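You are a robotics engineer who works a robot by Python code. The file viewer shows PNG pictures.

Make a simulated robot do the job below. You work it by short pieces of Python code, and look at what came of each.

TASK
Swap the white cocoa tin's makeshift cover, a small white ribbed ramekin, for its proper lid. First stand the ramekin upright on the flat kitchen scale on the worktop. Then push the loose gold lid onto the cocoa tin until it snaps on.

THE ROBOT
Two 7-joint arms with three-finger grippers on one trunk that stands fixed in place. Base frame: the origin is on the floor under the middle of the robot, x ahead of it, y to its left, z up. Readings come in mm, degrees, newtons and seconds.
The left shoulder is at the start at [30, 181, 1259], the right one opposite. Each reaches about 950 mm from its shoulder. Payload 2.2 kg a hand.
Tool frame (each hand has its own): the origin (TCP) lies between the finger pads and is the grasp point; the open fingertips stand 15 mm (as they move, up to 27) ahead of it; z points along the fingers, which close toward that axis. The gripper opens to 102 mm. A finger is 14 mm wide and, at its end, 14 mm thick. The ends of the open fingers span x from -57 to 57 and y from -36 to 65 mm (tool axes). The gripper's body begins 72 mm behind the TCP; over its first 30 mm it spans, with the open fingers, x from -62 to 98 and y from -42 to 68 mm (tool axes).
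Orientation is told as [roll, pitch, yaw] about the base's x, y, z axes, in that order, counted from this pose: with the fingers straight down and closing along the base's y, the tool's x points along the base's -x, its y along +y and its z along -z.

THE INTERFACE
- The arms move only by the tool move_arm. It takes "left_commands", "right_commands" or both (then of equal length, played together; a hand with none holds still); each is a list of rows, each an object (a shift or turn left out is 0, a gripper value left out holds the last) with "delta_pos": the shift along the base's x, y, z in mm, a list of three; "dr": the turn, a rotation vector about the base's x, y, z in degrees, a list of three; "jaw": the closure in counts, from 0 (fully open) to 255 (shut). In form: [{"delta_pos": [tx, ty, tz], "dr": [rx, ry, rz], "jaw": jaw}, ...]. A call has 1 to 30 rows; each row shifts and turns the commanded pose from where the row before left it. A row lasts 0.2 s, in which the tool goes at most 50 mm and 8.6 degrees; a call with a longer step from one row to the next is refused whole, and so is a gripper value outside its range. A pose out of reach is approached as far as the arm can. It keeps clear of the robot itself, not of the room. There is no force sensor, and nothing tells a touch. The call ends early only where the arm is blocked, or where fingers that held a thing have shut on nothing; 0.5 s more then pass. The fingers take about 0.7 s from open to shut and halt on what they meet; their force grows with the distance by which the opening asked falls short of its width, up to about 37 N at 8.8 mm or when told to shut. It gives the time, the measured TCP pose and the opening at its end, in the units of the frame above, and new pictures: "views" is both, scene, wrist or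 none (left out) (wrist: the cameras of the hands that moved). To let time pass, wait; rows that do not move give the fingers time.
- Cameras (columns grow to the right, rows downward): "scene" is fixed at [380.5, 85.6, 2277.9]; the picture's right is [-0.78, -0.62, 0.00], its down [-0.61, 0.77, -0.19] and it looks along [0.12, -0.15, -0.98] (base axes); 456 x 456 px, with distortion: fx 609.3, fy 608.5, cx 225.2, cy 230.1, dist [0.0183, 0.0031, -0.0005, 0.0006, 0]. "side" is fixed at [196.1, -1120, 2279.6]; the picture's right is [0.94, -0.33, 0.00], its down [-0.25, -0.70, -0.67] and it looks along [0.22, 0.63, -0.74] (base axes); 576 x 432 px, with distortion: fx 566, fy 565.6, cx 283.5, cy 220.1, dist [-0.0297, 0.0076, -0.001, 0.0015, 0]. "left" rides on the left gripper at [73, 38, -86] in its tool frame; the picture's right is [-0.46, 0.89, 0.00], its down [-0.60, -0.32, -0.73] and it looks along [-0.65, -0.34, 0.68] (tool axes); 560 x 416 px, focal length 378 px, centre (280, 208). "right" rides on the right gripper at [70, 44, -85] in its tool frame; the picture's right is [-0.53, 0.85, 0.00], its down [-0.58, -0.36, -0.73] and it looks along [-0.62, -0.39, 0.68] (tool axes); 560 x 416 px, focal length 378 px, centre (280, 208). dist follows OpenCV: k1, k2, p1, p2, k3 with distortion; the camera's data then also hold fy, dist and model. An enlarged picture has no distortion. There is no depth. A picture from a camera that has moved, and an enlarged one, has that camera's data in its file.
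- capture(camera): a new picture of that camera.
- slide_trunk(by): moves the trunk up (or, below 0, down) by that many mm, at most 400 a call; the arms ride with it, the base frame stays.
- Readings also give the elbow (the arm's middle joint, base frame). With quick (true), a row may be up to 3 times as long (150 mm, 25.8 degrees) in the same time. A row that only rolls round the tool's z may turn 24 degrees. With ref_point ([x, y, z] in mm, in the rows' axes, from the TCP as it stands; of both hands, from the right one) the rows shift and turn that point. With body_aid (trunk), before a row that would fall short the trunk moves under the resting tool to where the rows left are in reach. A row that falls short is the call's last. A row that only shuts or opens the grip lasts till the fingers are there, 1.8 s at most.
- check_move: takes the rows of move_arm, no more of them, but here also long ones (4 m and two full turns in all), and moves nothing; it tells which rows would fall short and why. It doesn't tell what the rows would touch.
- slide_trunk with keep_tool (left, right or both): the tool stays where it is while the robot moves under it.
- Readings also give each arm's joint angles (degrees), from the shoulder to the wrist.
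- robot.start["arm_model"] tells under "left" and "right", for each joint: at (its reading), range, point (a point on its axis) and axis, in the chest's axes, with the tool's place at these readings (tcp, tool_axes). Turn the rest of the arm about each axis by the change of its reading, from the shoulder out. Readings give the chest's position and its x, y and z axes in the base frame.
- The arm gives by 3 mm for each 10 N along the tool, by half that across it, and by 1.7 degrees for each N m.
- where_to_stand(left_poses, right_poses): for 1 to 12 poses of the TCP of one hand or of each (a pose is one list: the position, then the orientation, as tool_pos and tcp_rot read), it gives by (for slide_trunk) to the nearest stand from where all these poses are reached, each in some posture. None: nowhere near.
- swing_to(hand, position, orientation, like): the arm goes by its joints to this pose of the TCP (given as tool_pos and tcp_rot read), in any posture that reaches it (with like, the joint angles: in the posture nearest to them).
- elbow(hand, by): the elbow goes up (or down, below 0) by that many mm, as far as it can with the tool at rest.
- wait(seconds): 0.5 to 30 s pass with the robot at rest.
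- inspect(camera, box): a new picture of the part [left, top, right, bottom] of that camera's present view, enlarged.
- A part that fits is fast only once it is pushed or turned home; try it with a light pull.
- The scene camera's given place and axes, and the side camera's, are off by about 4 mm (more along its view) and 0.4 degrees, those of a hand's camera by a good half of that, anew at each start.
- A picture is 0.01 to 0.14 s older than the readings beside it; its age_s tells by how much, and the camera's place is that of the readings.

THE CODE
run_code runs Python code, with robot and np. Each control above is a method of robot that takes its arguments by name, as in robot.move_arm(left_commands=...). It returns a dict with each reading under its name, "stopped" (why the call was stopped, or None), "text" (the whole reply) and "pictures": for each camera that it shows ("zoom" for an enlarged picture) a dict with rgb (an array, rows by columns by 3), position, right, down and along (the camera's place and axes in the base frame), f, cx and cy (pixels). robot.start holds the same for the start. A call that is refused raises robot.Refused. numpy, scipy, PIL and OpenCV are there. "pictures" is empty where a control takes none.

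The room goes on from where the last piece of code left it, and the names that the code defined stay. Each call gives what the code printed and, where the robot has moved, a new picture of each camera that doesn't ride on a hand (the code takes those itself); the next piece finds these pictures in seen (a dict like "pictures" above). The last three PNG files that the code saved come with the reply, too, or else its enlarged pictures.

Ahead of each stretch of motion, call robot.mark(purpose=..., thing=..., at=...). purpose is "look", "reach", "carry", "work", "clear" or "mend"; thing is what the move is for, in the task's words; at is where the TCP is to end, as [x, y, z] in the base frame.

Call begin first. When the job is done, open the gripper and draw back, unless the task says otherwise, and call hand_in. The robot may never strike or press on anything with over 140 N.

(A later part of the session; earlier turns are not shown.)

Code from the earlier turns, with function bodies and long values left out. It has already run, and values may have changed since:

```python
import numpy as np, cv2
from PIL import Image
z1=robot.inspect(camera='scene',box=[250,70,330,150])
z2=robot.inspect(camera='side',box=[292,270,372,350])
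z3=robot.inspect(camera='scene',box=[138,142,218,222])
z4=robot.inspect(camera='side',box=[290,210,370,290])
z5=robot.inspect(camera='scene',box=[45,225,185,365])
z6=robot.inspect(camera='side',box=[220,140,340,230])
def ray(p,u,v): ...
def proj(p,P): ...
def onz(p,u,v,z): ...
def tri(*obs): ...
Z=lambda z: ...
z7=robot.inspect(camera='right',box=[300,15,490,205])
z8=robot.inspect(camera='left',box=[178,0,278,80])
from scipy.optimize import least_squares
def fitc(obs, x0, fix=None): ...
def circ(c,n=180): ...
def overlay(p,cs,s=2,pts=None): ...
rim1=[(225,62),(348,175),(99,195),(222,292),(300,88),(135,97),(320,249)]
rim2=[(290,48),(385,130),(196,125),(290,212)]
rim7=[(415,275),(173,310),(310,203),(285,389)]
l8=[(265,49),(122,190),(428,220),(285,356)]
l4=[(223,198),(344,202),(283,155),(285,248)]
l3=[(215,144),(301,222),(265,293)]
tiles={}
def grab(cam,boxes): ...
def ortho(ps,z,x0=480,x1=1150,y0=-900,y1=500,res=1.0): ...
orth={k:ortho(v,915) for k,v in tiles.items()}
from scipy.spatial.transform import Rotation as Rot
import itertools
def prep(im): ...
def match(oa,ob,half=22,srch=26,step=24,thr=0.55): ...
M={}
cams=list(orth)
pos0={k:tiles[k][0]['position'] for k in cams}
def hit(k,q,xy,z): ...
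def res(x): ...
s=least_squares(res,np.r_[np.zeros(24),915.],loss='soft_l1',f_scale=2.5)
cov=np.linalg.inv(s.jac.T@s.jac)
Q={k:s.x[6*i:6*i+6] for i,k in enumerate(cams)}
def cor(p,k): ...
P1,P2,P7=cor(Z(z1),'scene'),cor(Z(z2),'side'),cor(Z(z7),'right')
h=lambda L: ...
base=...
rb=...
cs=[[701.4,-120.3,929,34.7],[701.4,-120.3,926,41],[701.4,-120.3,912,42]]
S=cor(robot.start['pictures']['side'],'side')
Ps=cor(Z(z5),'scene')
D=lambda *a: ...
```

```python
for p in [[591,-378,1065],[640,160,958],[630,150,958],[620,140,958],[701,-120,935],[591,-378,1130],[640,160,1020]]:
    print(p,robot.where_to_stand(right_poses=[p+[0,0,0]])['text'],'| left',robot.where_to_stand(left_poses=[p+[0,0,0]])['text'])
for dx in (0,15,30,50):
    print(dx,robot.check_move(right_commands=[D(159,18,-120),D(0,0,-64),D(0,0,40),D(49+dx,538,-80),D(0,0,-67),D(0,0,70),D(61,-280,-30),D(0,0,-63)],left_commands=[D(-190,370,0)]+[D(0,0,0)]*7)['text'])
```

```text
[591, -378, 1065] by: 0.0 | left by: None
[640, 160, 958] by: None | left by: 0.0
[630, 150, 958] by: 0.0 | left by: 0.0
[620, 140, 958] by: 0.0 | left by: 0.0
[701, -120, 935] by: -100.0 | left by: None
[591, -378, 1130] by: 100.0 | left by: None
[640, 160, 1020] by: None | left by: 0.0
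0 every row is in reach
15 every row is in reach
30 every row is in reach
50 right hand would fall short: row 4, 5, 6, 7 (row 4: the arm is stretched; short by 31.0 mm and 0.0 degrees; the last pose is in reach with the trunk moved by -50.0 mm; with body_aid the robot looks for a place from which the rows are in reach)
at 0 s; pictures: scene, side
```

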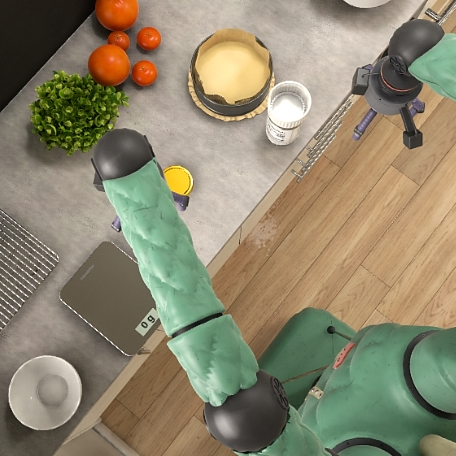

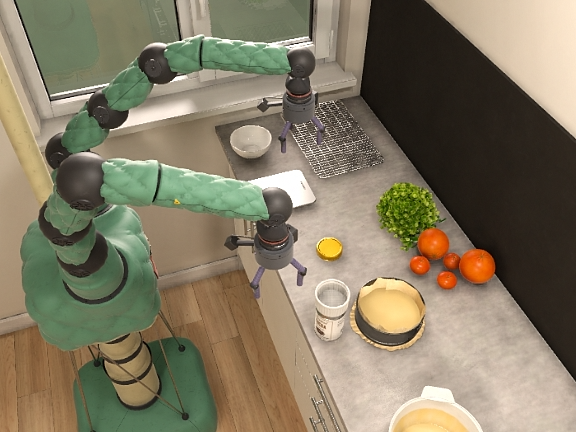

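```python
from scipy.interpolate import BSpline
cmd={'right':np.array(robot.start['right_tool_pos'],float),'left':np.array(robot.start['left_tool_pos'],float)}
def curve(pts,n=None,vmax=42):
    pts=np.array(pts,float);k=min(len(pts)-1,2)
    t=np.r_[np.zeros(k),np.linspace(0,1,len(pts)-k+1),np.ones(k)]
    C=BSpline(t,pts,k)(np.linspace(0,1,600))
    s=np.r_[0,np.cumsum(np.linalg.norm(np.diff(C,axis=0),axis=1))]
    if n is None: n=max(2,int(np.ceil(1.5*s[-1]/vmax)))
    u=np.linspace(0,1,n+1);u=(3*u**2-2*u**3)*s[-1]
    return np.stack([np.interp(u,s,C[:,i]) for i in range(3)],1)
def rows_of(C): return [{'delta_pos':[float(a) for a in d]} for d in np.diff(C,axis=0)]
def show(r):
    print('t',r['time'],'stopped',r['stopped'],'cmd',cmd['right'].round(1),'pos',r['right_tool_pos'],'rot',r['right_tcp_rot'],'w',r['right_width'],'j',r['right_joint angles'],'chest',r['chest position'])
tgt=[591.5,-378.4,1115]
CR=curve([cmd['right'],[580,-380,1200],tgt],n=15); CL=curve([cmd['left'],[445,360,1297.4]],n=15)
robot.mark(purpose='reach',thing='small white ribbed ramekin',at=tgt)
r=robot.move_arm(right_commands=rows_of(CR),left_commands=rows_of(CL),views='wrist')
cmd['right']=CR[-1];cmd['left']=CL[-1]
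show(r);print(r['text'])
rA=r
Image.fromarray(overlay(cor(r['pictures']['right'],'right'),[[591.8,-378.5,1081,44.7],[591.5,-378.3,1037.8,42.5]])).save('a.png')
```

```text
t 4.4 stopped None cmd [ 591.5 -378.4 1115. ] pos [591.1, -375.0, 1116.3] rot [0.1, 0.1, 0.0] w 99.7 j [15.3, 31.4, 11.1, 74.0, -22.4, 59.9, -4.6] chest [4.6, -0.6, 1256.9]
time: 4.4
left_tool_pos: [442.4, 364.9, 1296.8]
left_tcp_rot: [0.0, 0.0, -0.1]
left_width: 99.9
left_joint angles: [11.1, 5.5, -0.2, 100.0, -20.7, 71.8, -5.1]
left_elbow: [104.0, 321.6, 1604.0]
right_tool_pos: [591.1, -375.0, 1116.3]
right_tcp_rot: [0.1, 0.1, 0.0]
right_width: 99.7
right_joint angles: [15.3, 31.4, 11.1, 74.0, -22.4, 59.9, -4.6]
right_elbow: [271.8, -337.1, 1491.0]
left joints allow a turn about the tool's z of: [160.0, -170.0]
right joints allow a turn about the tool's z of: [170.0, -160.0]
trunk travel left (down, up): [-343.0, 197.0]
chest position: [4.6, -0.6, 1256.9]
chest axes: [[1.0, 0.0, -0.0029], [0.0, 1.0, 0.0001], [0.0029, -0.0001, 1.0]]
at 4 s; pictures: scene, side, a.png
```

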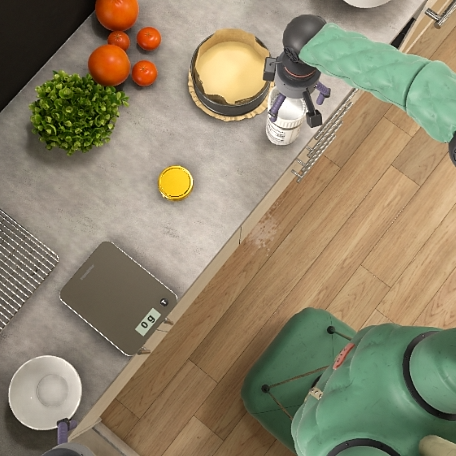

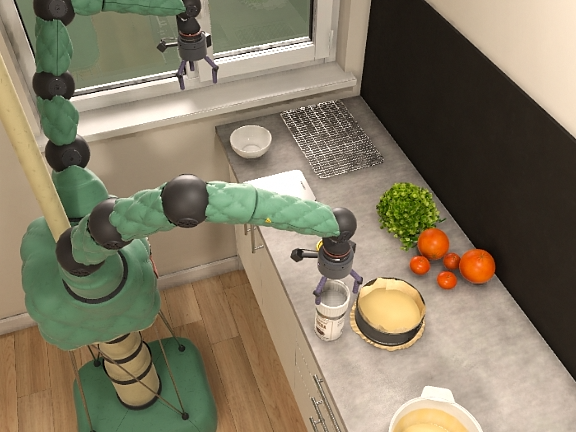

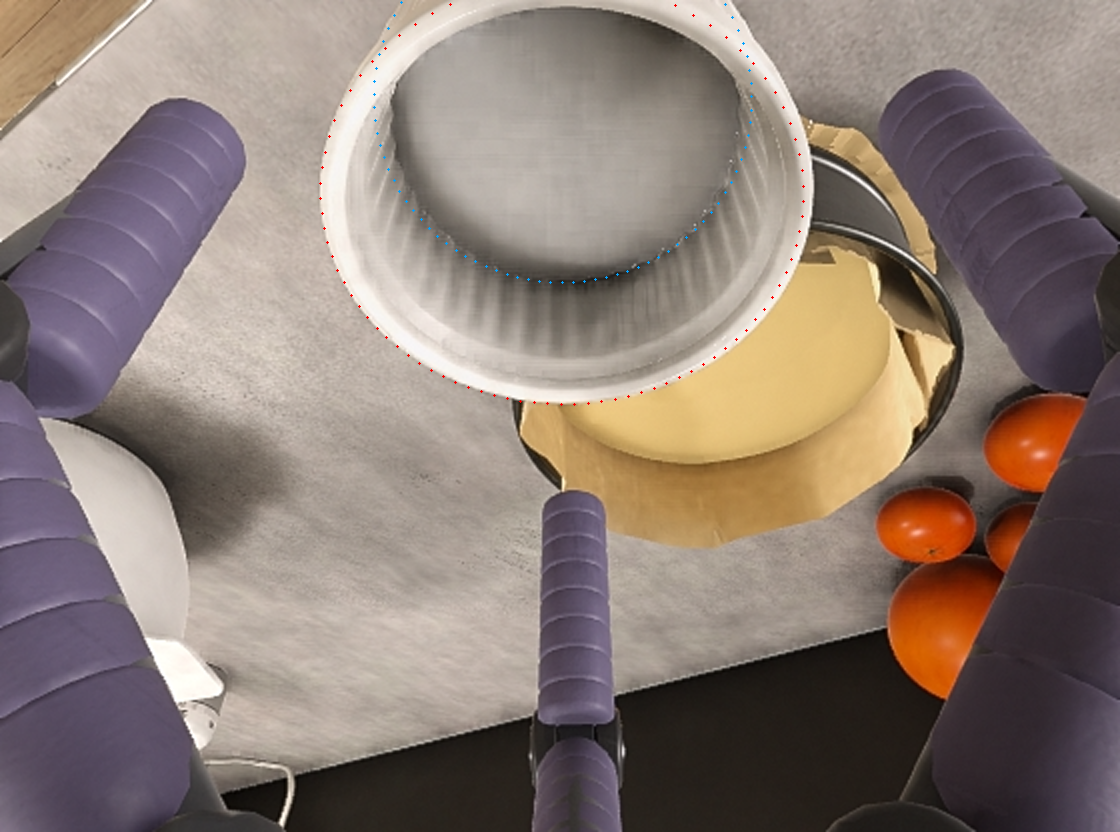

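```python
c=robot.capture(camera='right'); print(c['text'])
pc=cor(c['pictures']['right'],'right')
tp=np.array(rA['right_tool_pos'])
cs=[]
for dz in(-15,0,15):
    for a in (90,210,330):
        cs.append([tp[0]+57*np.cos(np.radians(a)),tp[1]+57*np.sin(np.radians(a)),tp[2]+dz,7])
Image.fromarray(overlay(pc,cs+[[591.8,-378.5,1081,44.7]])).save('a.png')
print(pc['position']-tp)
rimA=h([(321,190),(335,270),(400,350),(480,392),(565,403),(650,392),(740,345),(800,262),(814,180),(795,90),(760,35),(345,92),(385,37)])
print(fitc([(pc,rimA),(P1,rim1),(P2,rim2),(P7,rim7)],[591,-378,1081,45]),fitc([(pc,rimA)],[591,-378,1081,45],{3:45}))
zs=Z(robot.inspect(camera='scene',box=[45,225,185,365]))
Image.fromarray(overlay(cor(zs,'scene'),[[635,158,929,45],[635,158,929,65]])).save('b.png')
zt=Z(robot.inspect(camera='side',box=[292,250,382,340]))
Image.fromarray(overlay(cor(zt,'side'),cs[:3]+[[591.8,-378.5,1081,44.7]])).save('c.png')
```

```text
taken
[-68.48517978  40.57667482  87.28079298]
(array([ 591.9, -377.8, 1081.1,   45.6]), np.float64(0.92)) (array([ 590.3, -376.3, 1083.4,   45. ]), np.float64(0.43))
at 4 s; pictures: a.png, b.png, c.png
```

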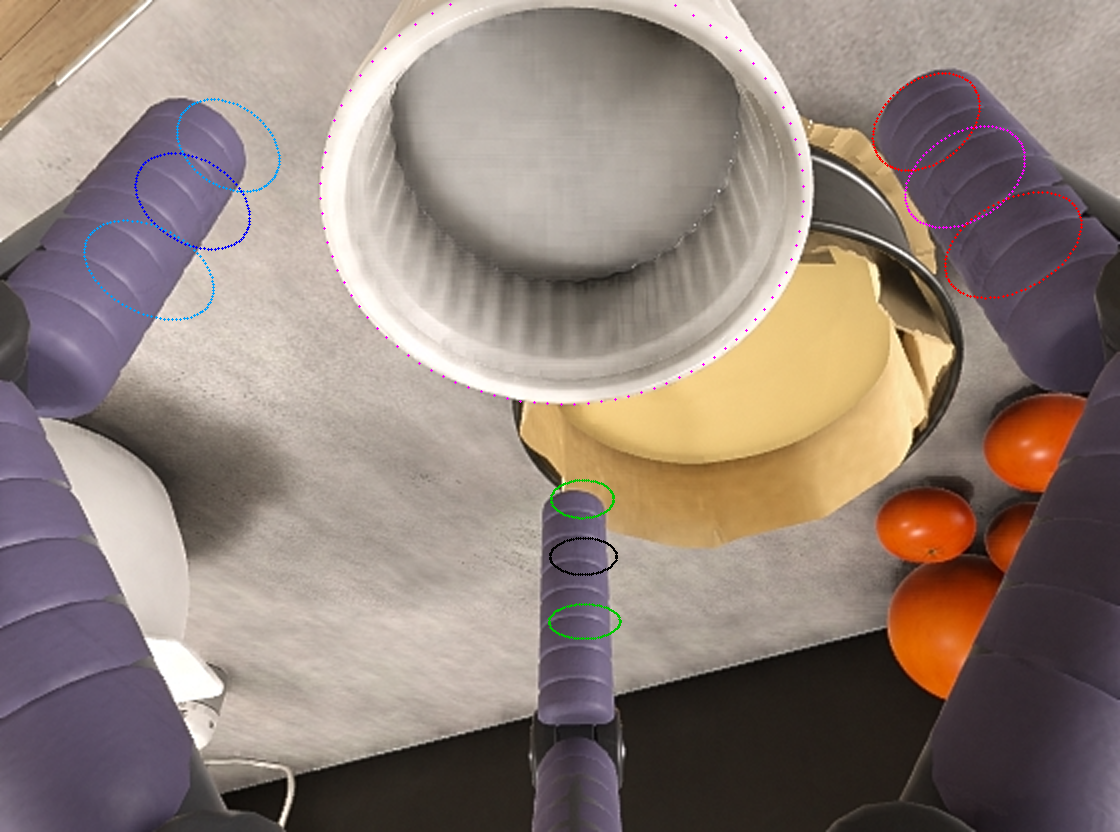

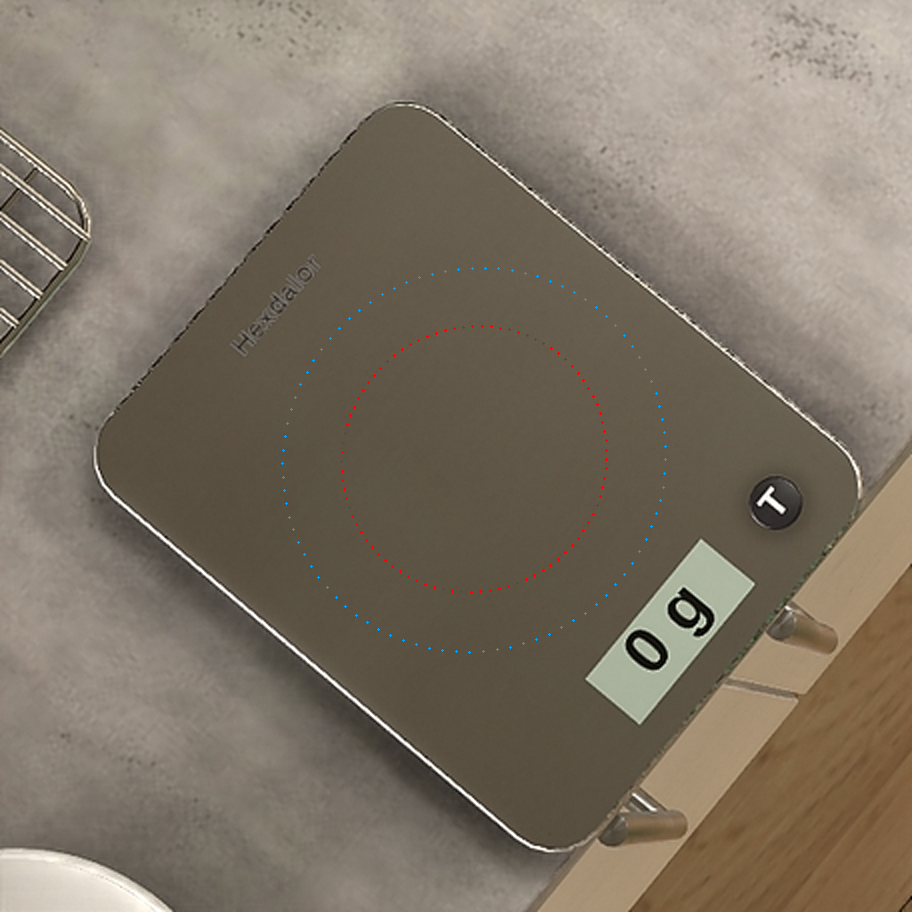

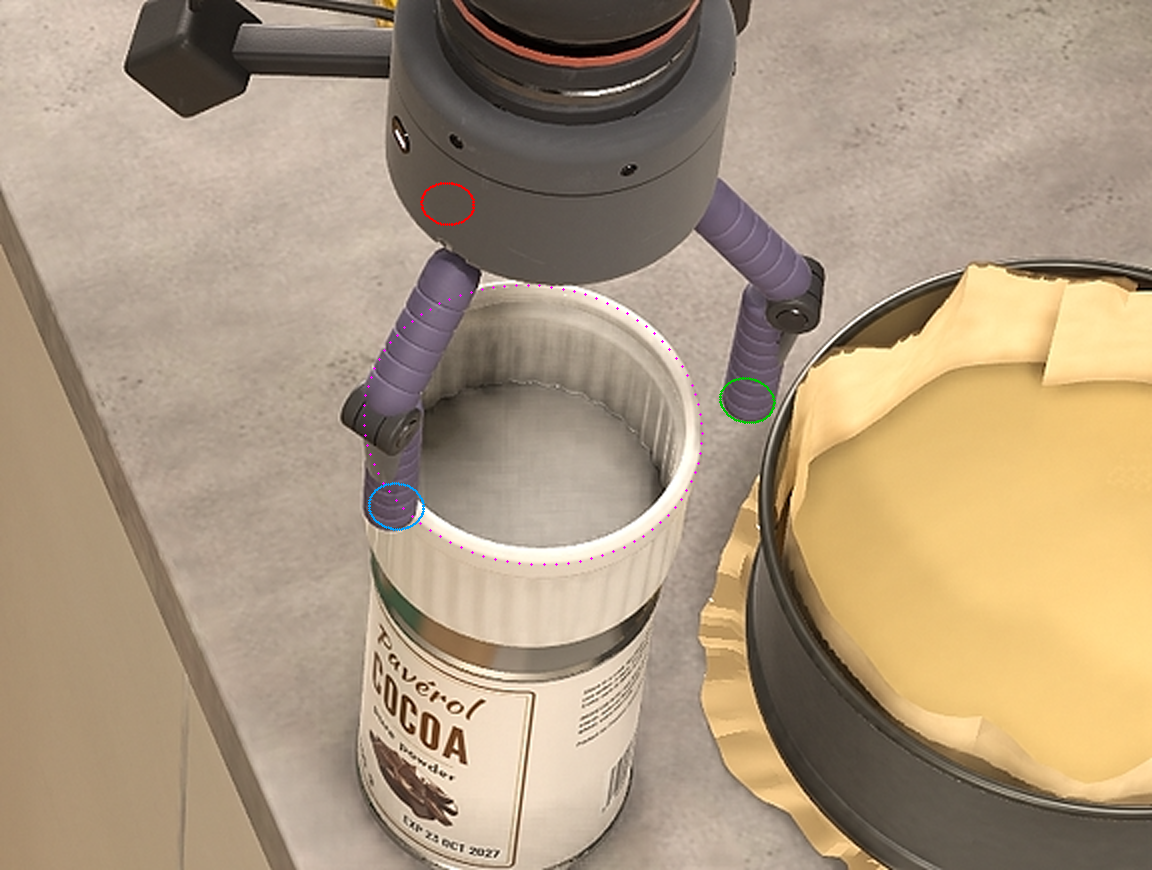

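```python
last=rA
def go(pts,jaw=None,n=None,vmax=42,tail=(),head=(),views='wrist'):
    """pts in reading coordinates, from the last measured TCP"""
    global last
    C=curve([last['right_tool_pos']]+list(pts),n=n,vmax=vmax); rows=rows_of(C)
    if jaw is not None: rows[0]['jaw']=jaw
    r=robot.move_arm(right_commands=list(head)+rows+list(tail),views=views)
    cmd['right']=cmd['right']+C[-1]-C[0]; last=r; show(r); return r
tgt=[591.9,-376.5,1068]
robot.mark(purpose='reach',thing='small white ribbed ramekin',at=tgt)
rB=go([[591.9,-376.5,1105],tgt],n=5,tail=[{},{'jaw':80}])
Image.fromarray(overlay(cor(rB['pictures']['right'],'right'),[[591.8,-378.5,1081,44.7]])).save('a.png')
zt=Z(robot.inspect(camera='side',box=[292,260,382,350]))
Image.fromarray(overlay(cor(zt,'side'),[[591.8,-378.5,1081,44.7],[591,-378.4,912.5,39.6]])).save('c.png')
```

```text
t 6.7 stopped None cmd [ 592.3 -379.9 1066.7] pos [591.7, -378.4, 1069.0] rot [0.1, 0.1, 0.0] w 84.0 j [17.1, 34.2, 13.2, 73.9, -23.5, 54.9, -4.1] chest [4.8, -0.5, 1257.0]
at 7 s; pictures: scene, side, a.png, c.png
```

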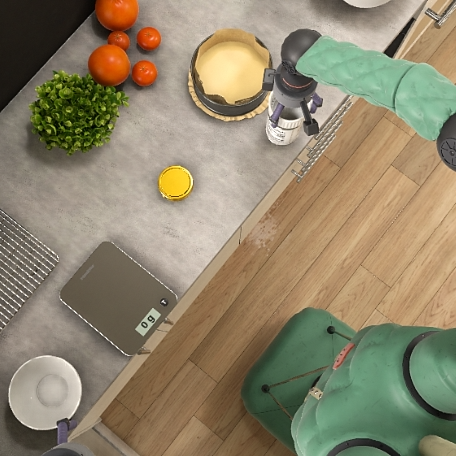

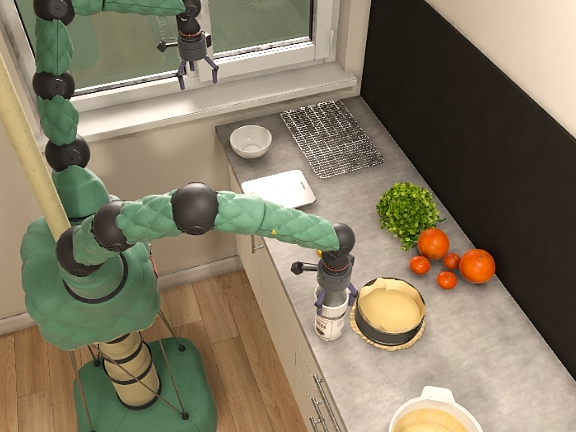

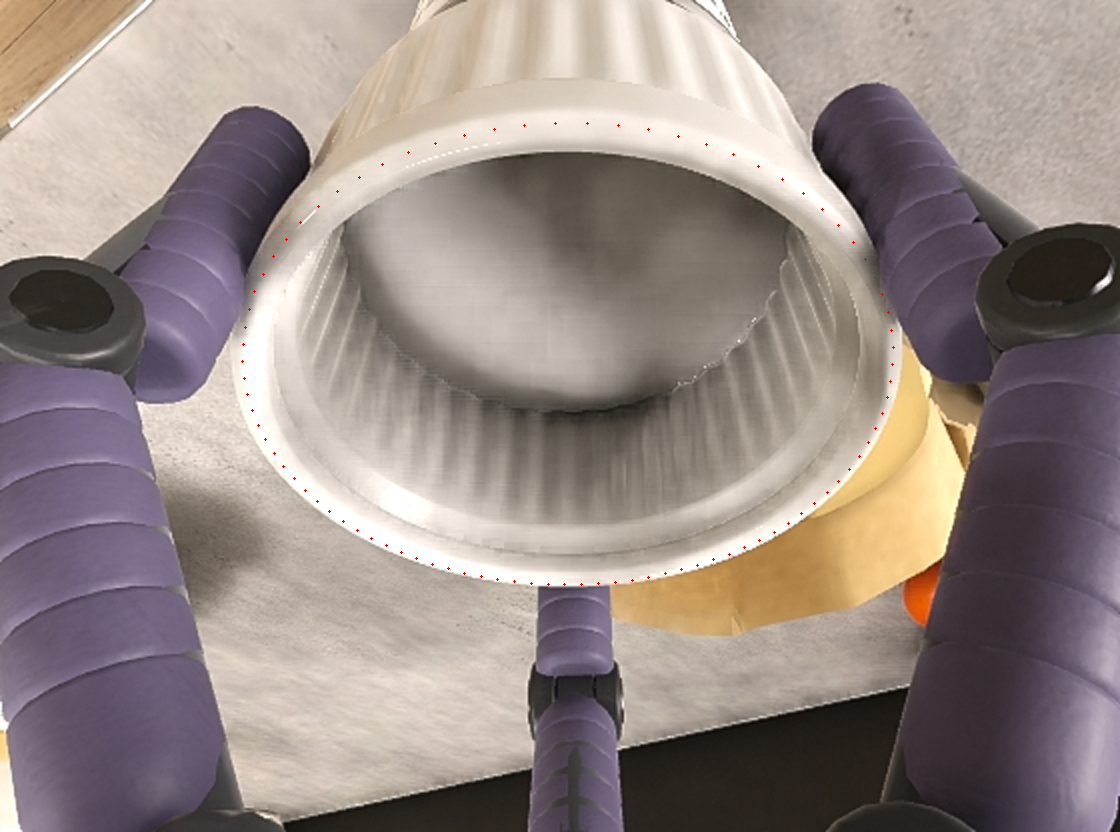

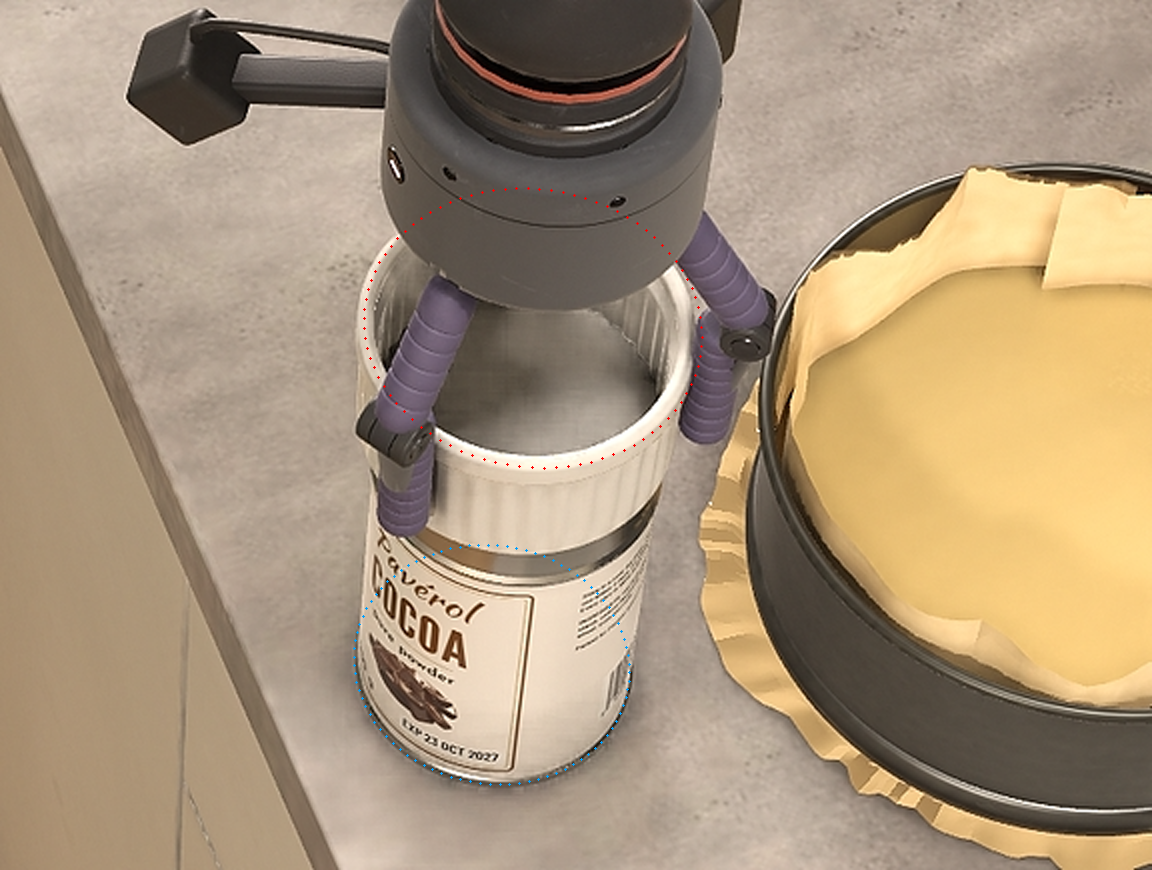

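```python
sa=cor(Z(robot.inspect(camera='scene',box=[55,235,180,360])),'scene')
sb=cor(Z(robot.inspect(camera='side',box=[232,155,328,227])),'side')
ims=[ortho([p],929,505,755,60,260,0.4) for p in (sa,sb)]
Image.fromarray(np.hstack(ims+[(ims[0]//2+ims[1]//2)])).save('a.png')
Image.fromarray(overlay(sb,[])).save('b.png')
```

```text
at 7 s; pictures: a.png, b.png
```

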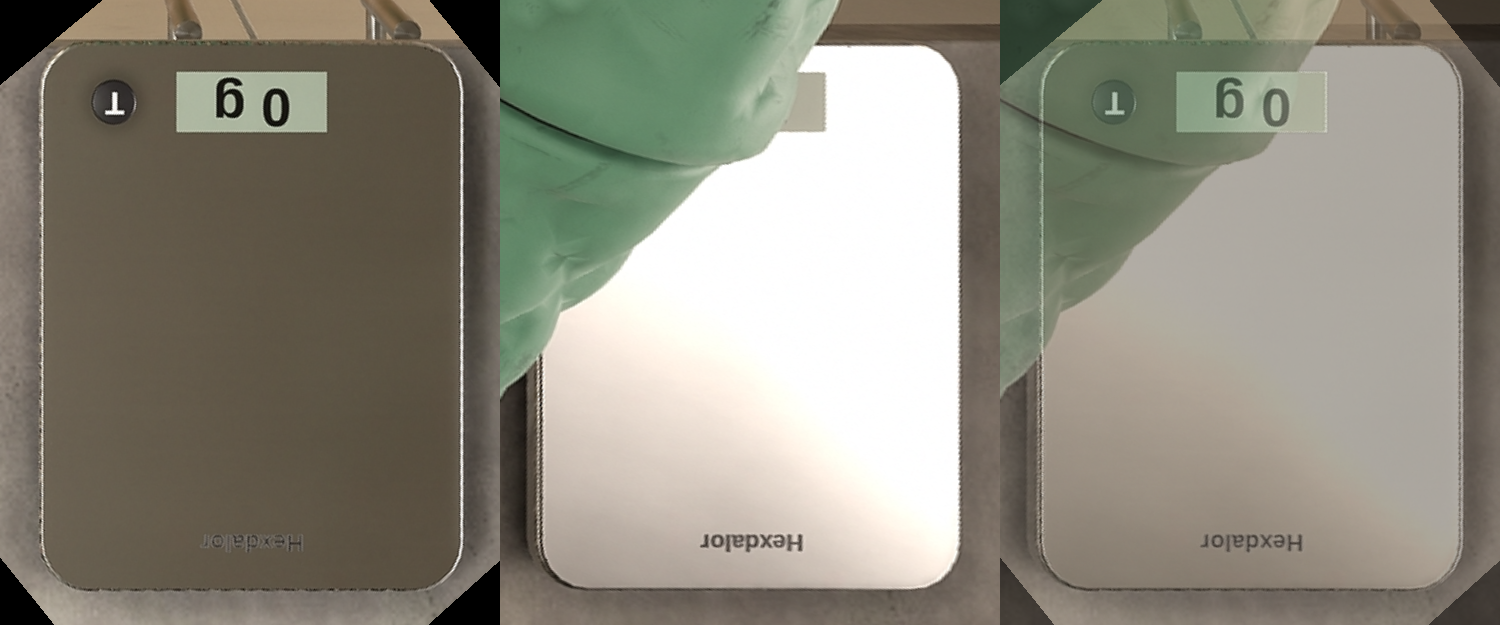

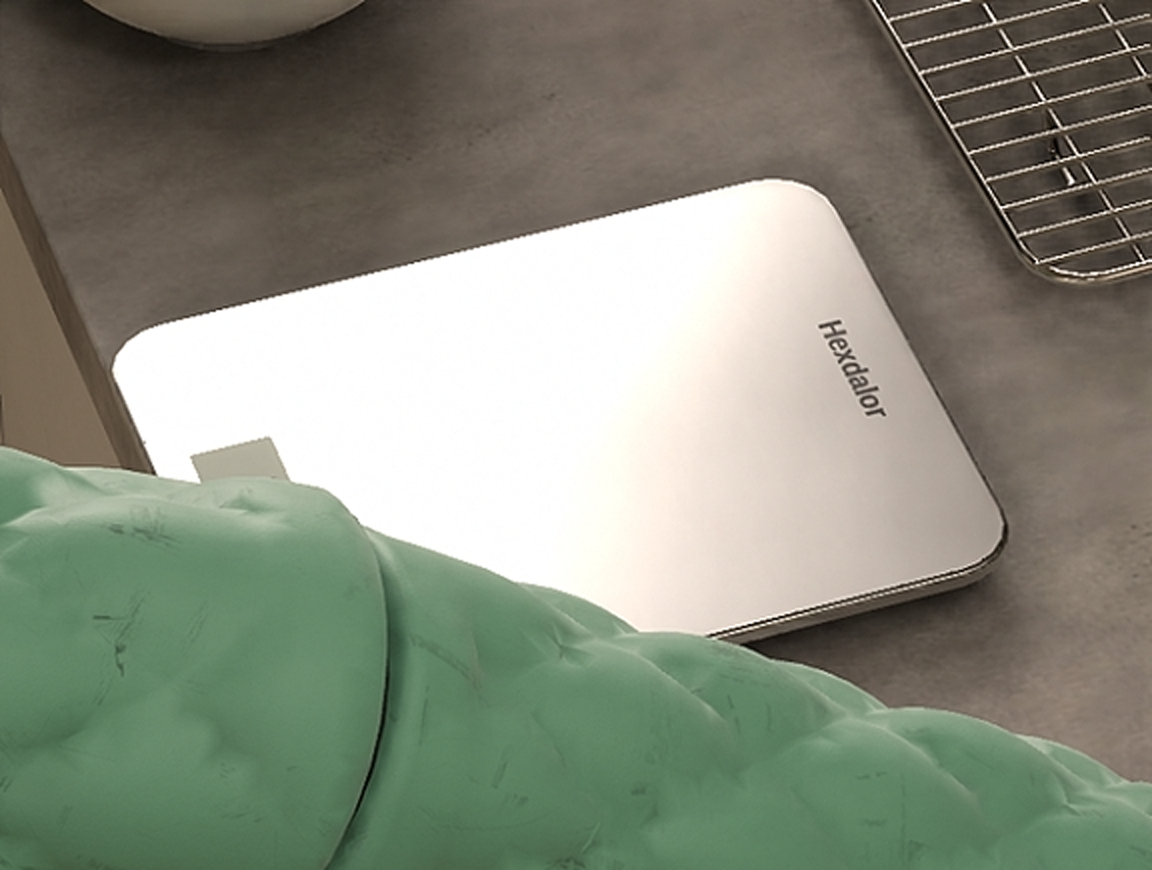

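```python
tgt=[635,158,974]
pts=[[591.7,-378.4,1112],[600,-280,1112],[635,158,1050],tgt]
C=curve([last['right_tool_pos']]+pts); print(len(C)); print(robot.check_move(right_commands=rows_of(C))['text'])
robot.mark(purpose='carry',thing='small white ribbed ramekin',at=[635,158,961])
rC=go(pts)
ta=cor(Z(robot.inspect(camera='scene',box=[246,78,322,154])),'scene')
tb=cor(Z(robot.inspect(camera='side',box=[282,278,378,350])),'side')
cs=[[591.2,-378.4,1036,39],[591,-378.4,912.5,39.6]]
Image.fromarray(overlay(ta,cs)).save('a.png');Image.fromarray(overlay(tb,cs)).save('b.png')
Image.fromarray(np.hstack([rB['pictures']['right']['rgb'],rC['pictures']['right']['rgb']])).save('c.png')
```

```text
23
every row is in reach
t 8.9 stopped stopped in row 9 (right hand): the held thing left the tool; the commanded pose is now the measured one cmd [635.6 156.5 971.7] pos [605.5, -198.0, 1102.8] rot [-0.2, 0.3, -0.1] w 68.0 j [-0.9, 33.3, 16.3, 76.2, -24.3, 57.0, 14.9] chest [4.0, 1.1, 1257.2]
at 9 s; pictures: scene, side, a.png, b.png, c.png
```

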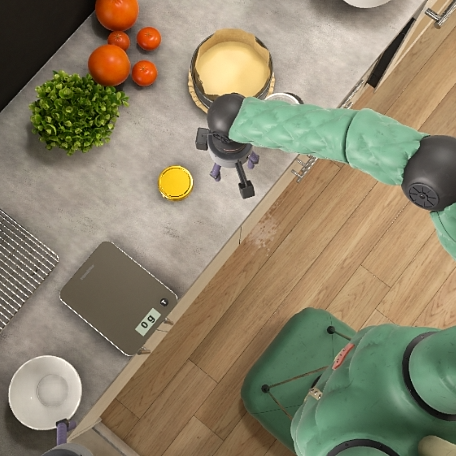

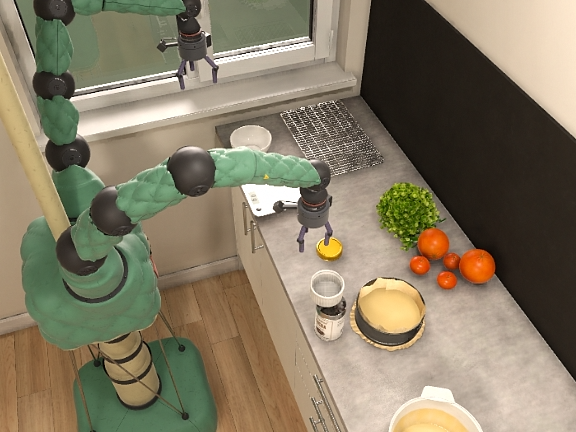

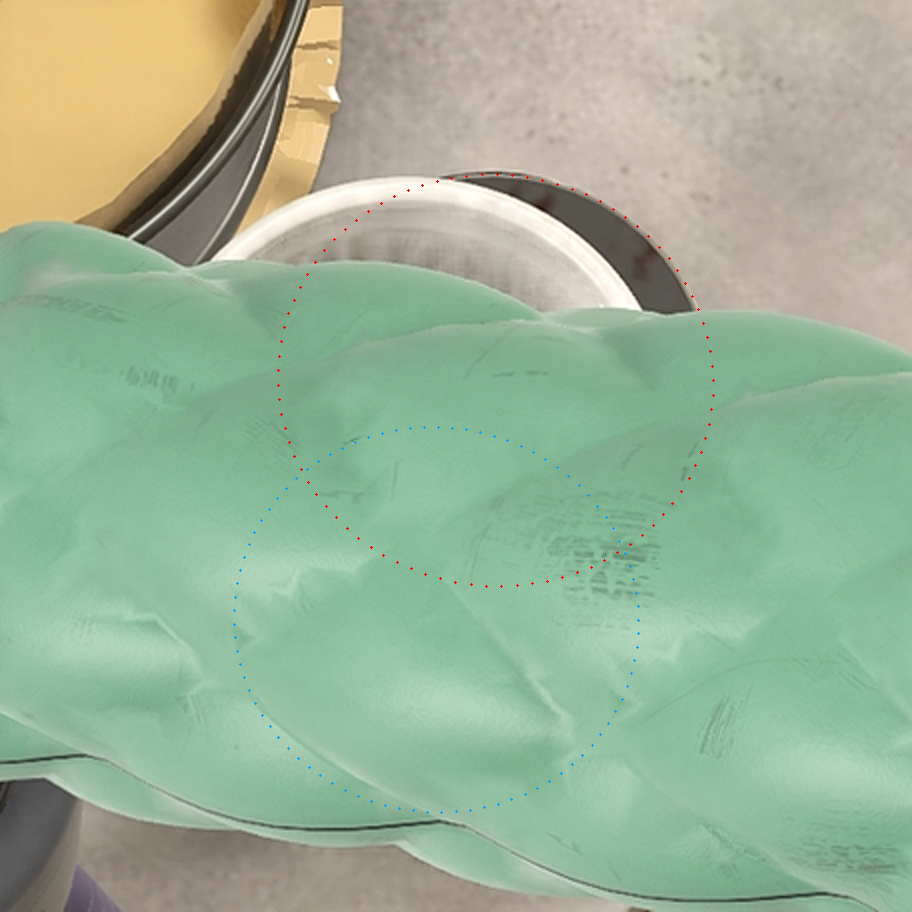

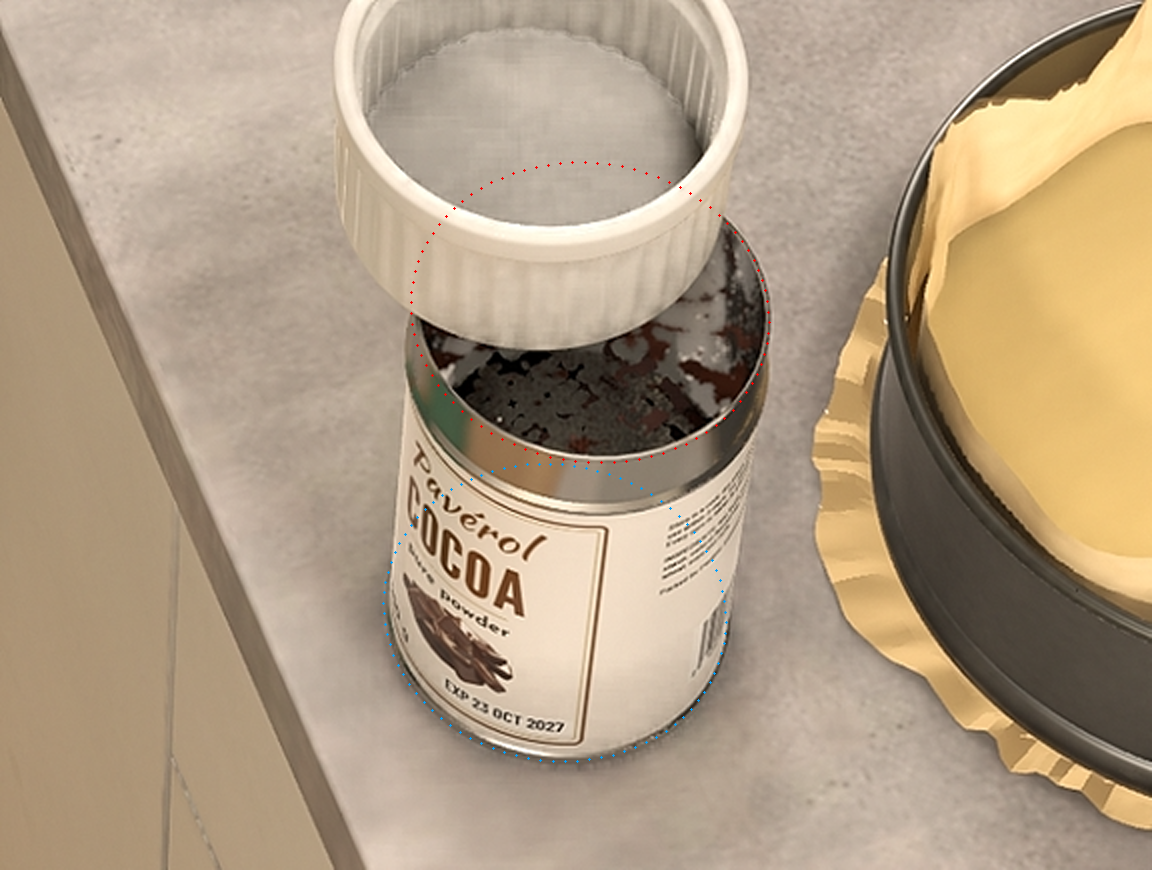

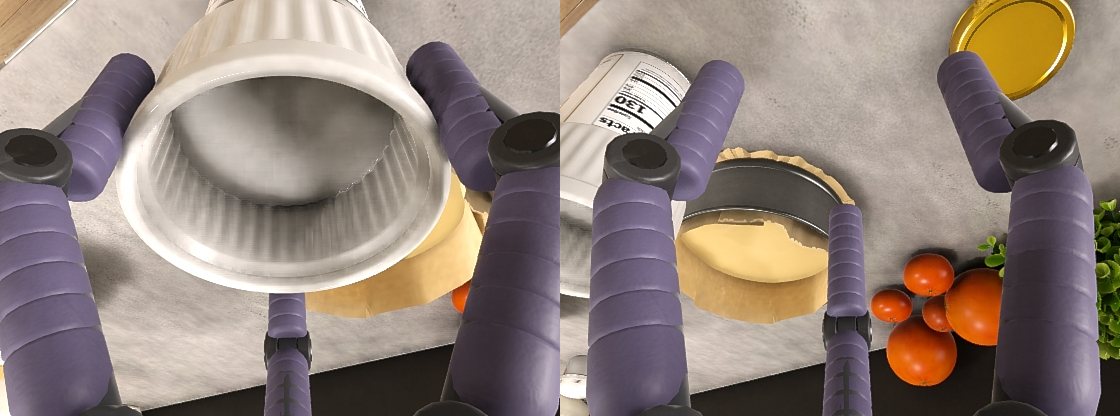

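```python
print(rC['text'])
print(C[:10].round(1)-C[0])
tb=cor(Z(robot.inspect(camera='side',box=[282,266,378,342])),'side')
tr=cor(Z(robot.inspect(camera='right',box=[0,40,200,310])),'right')
cl=robot.capture(camera='left')['pictures']['left']
cs=[[591.2,-378.4,1036,39],[591,-378.4,912.5,39.6],[592,-351,1081,44.7],[592,-351,1037.8,42.5]]
Image.fromarray(overlay(tb,cs)).save('a.png');Image.fromarray(overlay(tr,cs)).save('b.png');Image.fromarray(overlay(cor(cl,'left'),cs)).save('c.png')
```

```text
time: 8.9
left_tool_pos: [442.6, 365.6, 1295.5]
left_tcp_rot: [0.0, 0.0, -0.1]
left_width: 99.9
left_joint angles: [11.1, 5.4, -0.2, 100.0, -20.8, 71.8, -5.1]
left_elbow: [100.1, 318.8, 1600.0]
right_tool_pos: [605.5, -198.0, 1102.8]
right_tcp_rot: [-0.2, 0.3, -0.1]
right_width: 68.0
right_joint angles: [-0.9, 33.3, 16.3, 76.2, -24.3, 57.0, 14.9]
right_elbow: [297.5, -262.8, 1494.5]
right joints allow a turn about the tool's z of: [160.0, -180.0]
trunk travel left (down, up): [-343.0, 197.0]
chest position: [4.0, 1.1, 1257.2]
chest axes: [[1.0, -0.0002, -0.0032], [0.0002, 1.0, -0.001], [0.0032, 0.001, 1.0]]
stopped in row 9 (right hand): the held thing left the tool; the commanded pose is now the measured one
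[[0.000e+00 0.000e+00 0.000e+00]
 [0.000e+00 1.000e-01 3.600e+00]
 [1.000e-01 1.600e+00 1.400e+01]
 [7.000e-01 8.900e+00 2.880e+01]
 [2.300e+00 2.730e+01 4.020e+01]
 [4.500e+00 5.390e+01 4.290e+01]
 [7.100e+00 8.470e+01 4.100e+01]
 [9.900e+00 1.188e+02 3.770e+01]
 [1.280e+01 1.556e+02 3.350e+01]
 [1.590e+01 1.943e+02 2.870e+01]]
at 9 s; pictures: a.png, b.png, c.png
```

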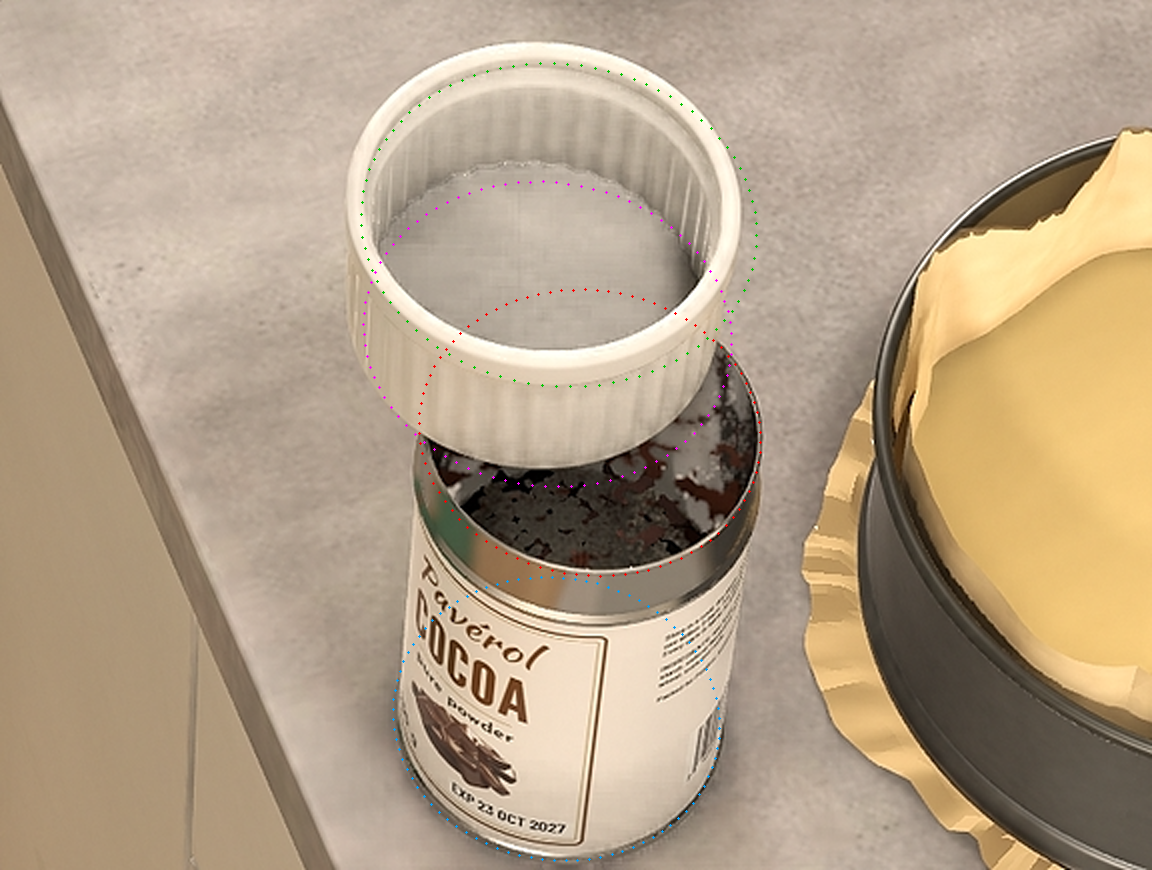

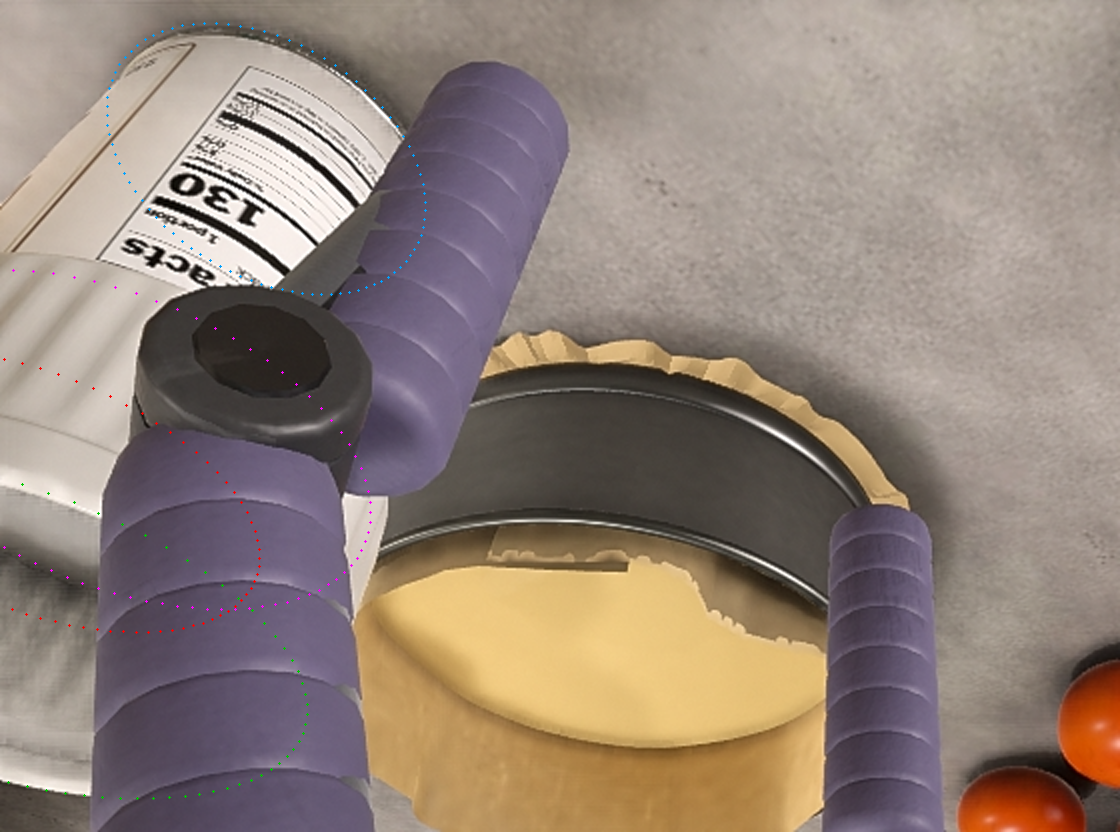

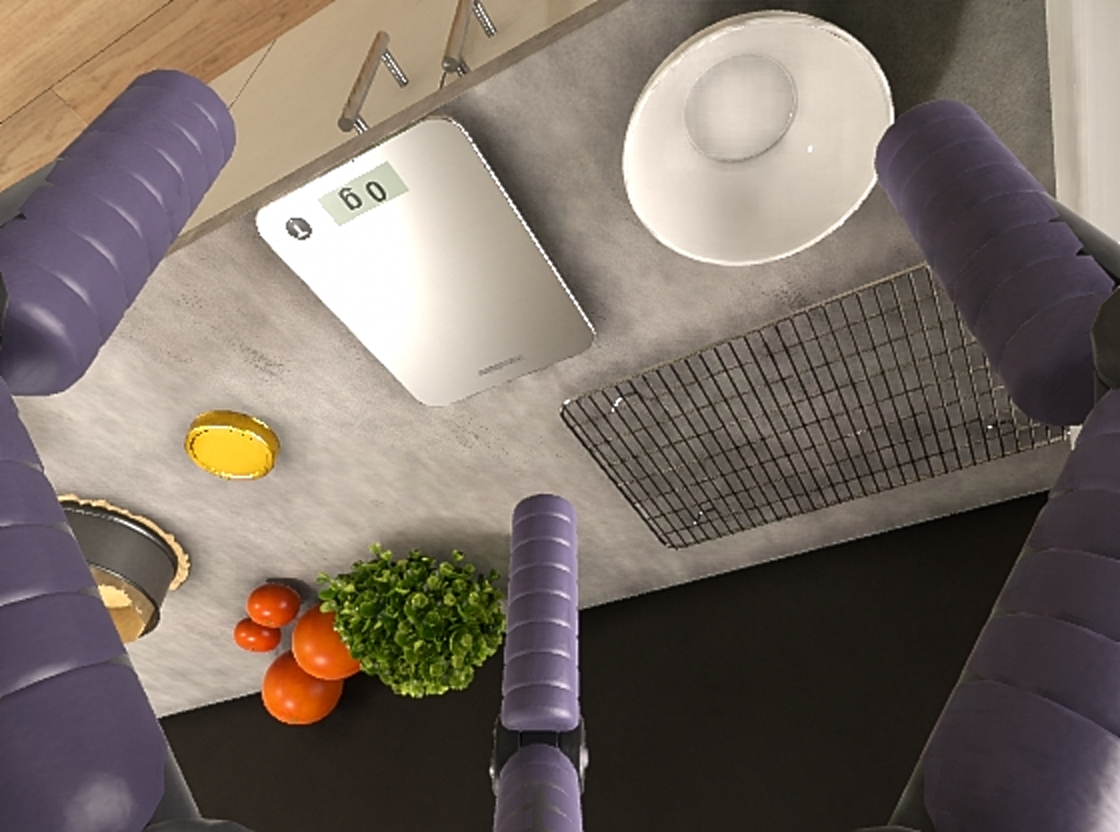

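```python
def fit_torus(obs,x0,fix=None):
    fix=fix or {}
    rays=[ray(p,u,v) for p,pts in obs for u,v in pts]
    def full(q):
        q=np.array(q,float)
        for k,v in fix.items(): q[k]=v
        return q
    def res(q):
        q=full(q);Cc=circ(q[:4],1500);r=[]
        for o,d in rays:
            dist=np.linalg.norm(np.cross(Cc-o,d),axis=1).min()
            X=o+d*(q[2]-o[2])/d[2]
            r.append(np.sign(np.hypot(X[0]-q[0],X[1]-q[1])-q[3])*dist-q[4])
        return r
    s=least_squares(res,x0,diff_step=1e-4); return full(s.x).round(1),np.round(np.sqrt(np.mean(s.fun**2)),2)
rimS0=h([(391,250),(420,168),(480,118),(572,97),(670,118),(740,180),(771,265),(745,345),(680,400),(590,420),(490,395),(420,335)])
print('side before',fit_torus([(P2,rimS0)],[591,-378,1080,42,2.5],{2:1080.5,4:2.5}))
rimS1=h([(346,200),(375,115),(440,62),(535,41),(635,62),(710,128),(741,212),(715,295),(645,352),(552,371),(450,347),(378,287)])
print('side now',fit_torus([(tb,rimS1)],[591,-345,1080,42,2.5],{2:1080.5,4:2.5}))
print('side+scene now',fit_torus([(tb,rimS1),(ta,h([(215,258),(300,200),(410,176),(520,200),(600,255),(640,308)]))],[591,-345,1080,42,2.5],{4:2.5}))
print('hover A',fit_torus([(pc,rimA)],[591,-378,1080,42,2.5],{2:1080.5,4:2.5}),fit_torus([(pc,rimA)],[591,-378,1080,42,2.5],{3:42.4,4:2.5}),rA['right_tool_pos'])
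pB=cor(rB['pictures']['right'],'right')
rimB=h([(232,360),(250,440),(320,520),(440,572),(570,587),(700,567),(810,517),(880,435),(903,345)])
print('grip B',fit_torus([(pB,rimB)],[591,-378,1080,42,2.5],{2:1080.5,4:2.5}),fit_torus([(pB,rimB)],[591,-378,1080,42,2.5],{3:42.4,4:2.5}),rB['right_tool_pos'])
Image.fromarray(overlay(pB,[[591.7+50*np.cos(np.radians(a))-.8,-378.4-1.3+50*np.sin(np.radians(a)),1069+dz,7] for dz in(-18,0,20) for a in (90,210,330)])).save('a.png')
```

```text
side before (array([ 592.2, -377.5, 1080.5,   42.4,    2.5]), np.float64(0.36))
side now (array([ 591. , -344.7, 1080.5,   42.4,    2.5]), np.float64(0.3))
side+scene now (array([ 590.2, -345.8, 1082.2,   42.3,    2.5]), np.float64(0.34))
hover A (array([ 591.4, -376.9, 1080.5,   43.2,    2.5]), np.float64(0.38)) (array([ 590.2, -376.2, 1082.8,   42.4,    2.5]), np.float64(0.37)) [591.1, -375.0, 1116.3]
grip B (array([ 590.8, -378.3, 1080.5,   43.6,    2.5]), np.float64(0.42)) (array([ 589.1, -377.2, 1082.4,   42.4,    2.5]), np.float64(0.41)) [591.7, -378.4, 1069.0]
at 9 s; pictures: a.png
```

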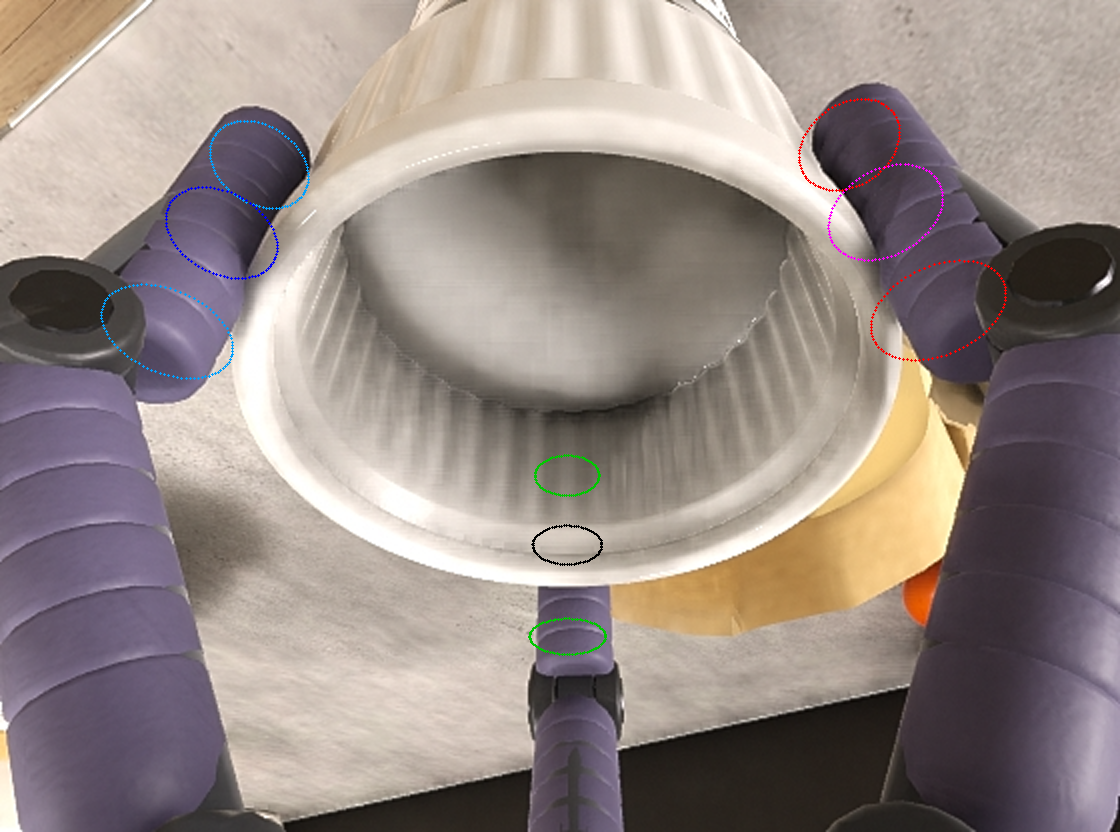

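```python
cmd['right']=np.array(last['right_tool_pos'],float)
tgt=[591.5,-345.3,1112]
robot.mark(purpose='mend',thing='small white ribbed ramekin',at=tgt)
C=curve([last['right_tool_pos'],[600,-250,1135],[591.5,-345.3,1135],tgt],n=9); rows=rows_of(C); rows[0]['jaw']=0
for w in rows: w['dr']=[0.2/9,-0.3/9,0.1/9]
rD=robot.move_arm(right_commands=rows,views='wrist'); cmd['right']=C[-1]; last=rD; show(rD)
pD=cor(rD['pictures']['right'],'right')
Image.fromarray(overlay(pD,[[590.6,-345.3,1081,45.5]])).save('a.png')
tp=np.array(rD['right_tool_pos'])
zt=cor(Z(robot.inspect(camera='side',box=[282,250,378,342])),'side')
Image.fromarray(overlay(zt,[[591,-344.7,1081,44.7]]+[[tp[0]+58*np.cos(np.radians(a)),tp[1]+58*np.sin(np.radians(a)),tp[2]-15,7] for a in (210,330)])).save('b.png')
```

```text
t 11.1 stopped None cmd [ 591.5 -345.3 1112. ] pos [590.5, -348.0, 1111.3] rot [0.5, 0.0, -0.1] w 99.4 j [13.0, 30.0, 13.7, 75.3, -22.6, 58.2, -1.4] chest [4.0, -0.4, 1257.3]
at 11 s; pictures: scene, side, a.png, b.png
```

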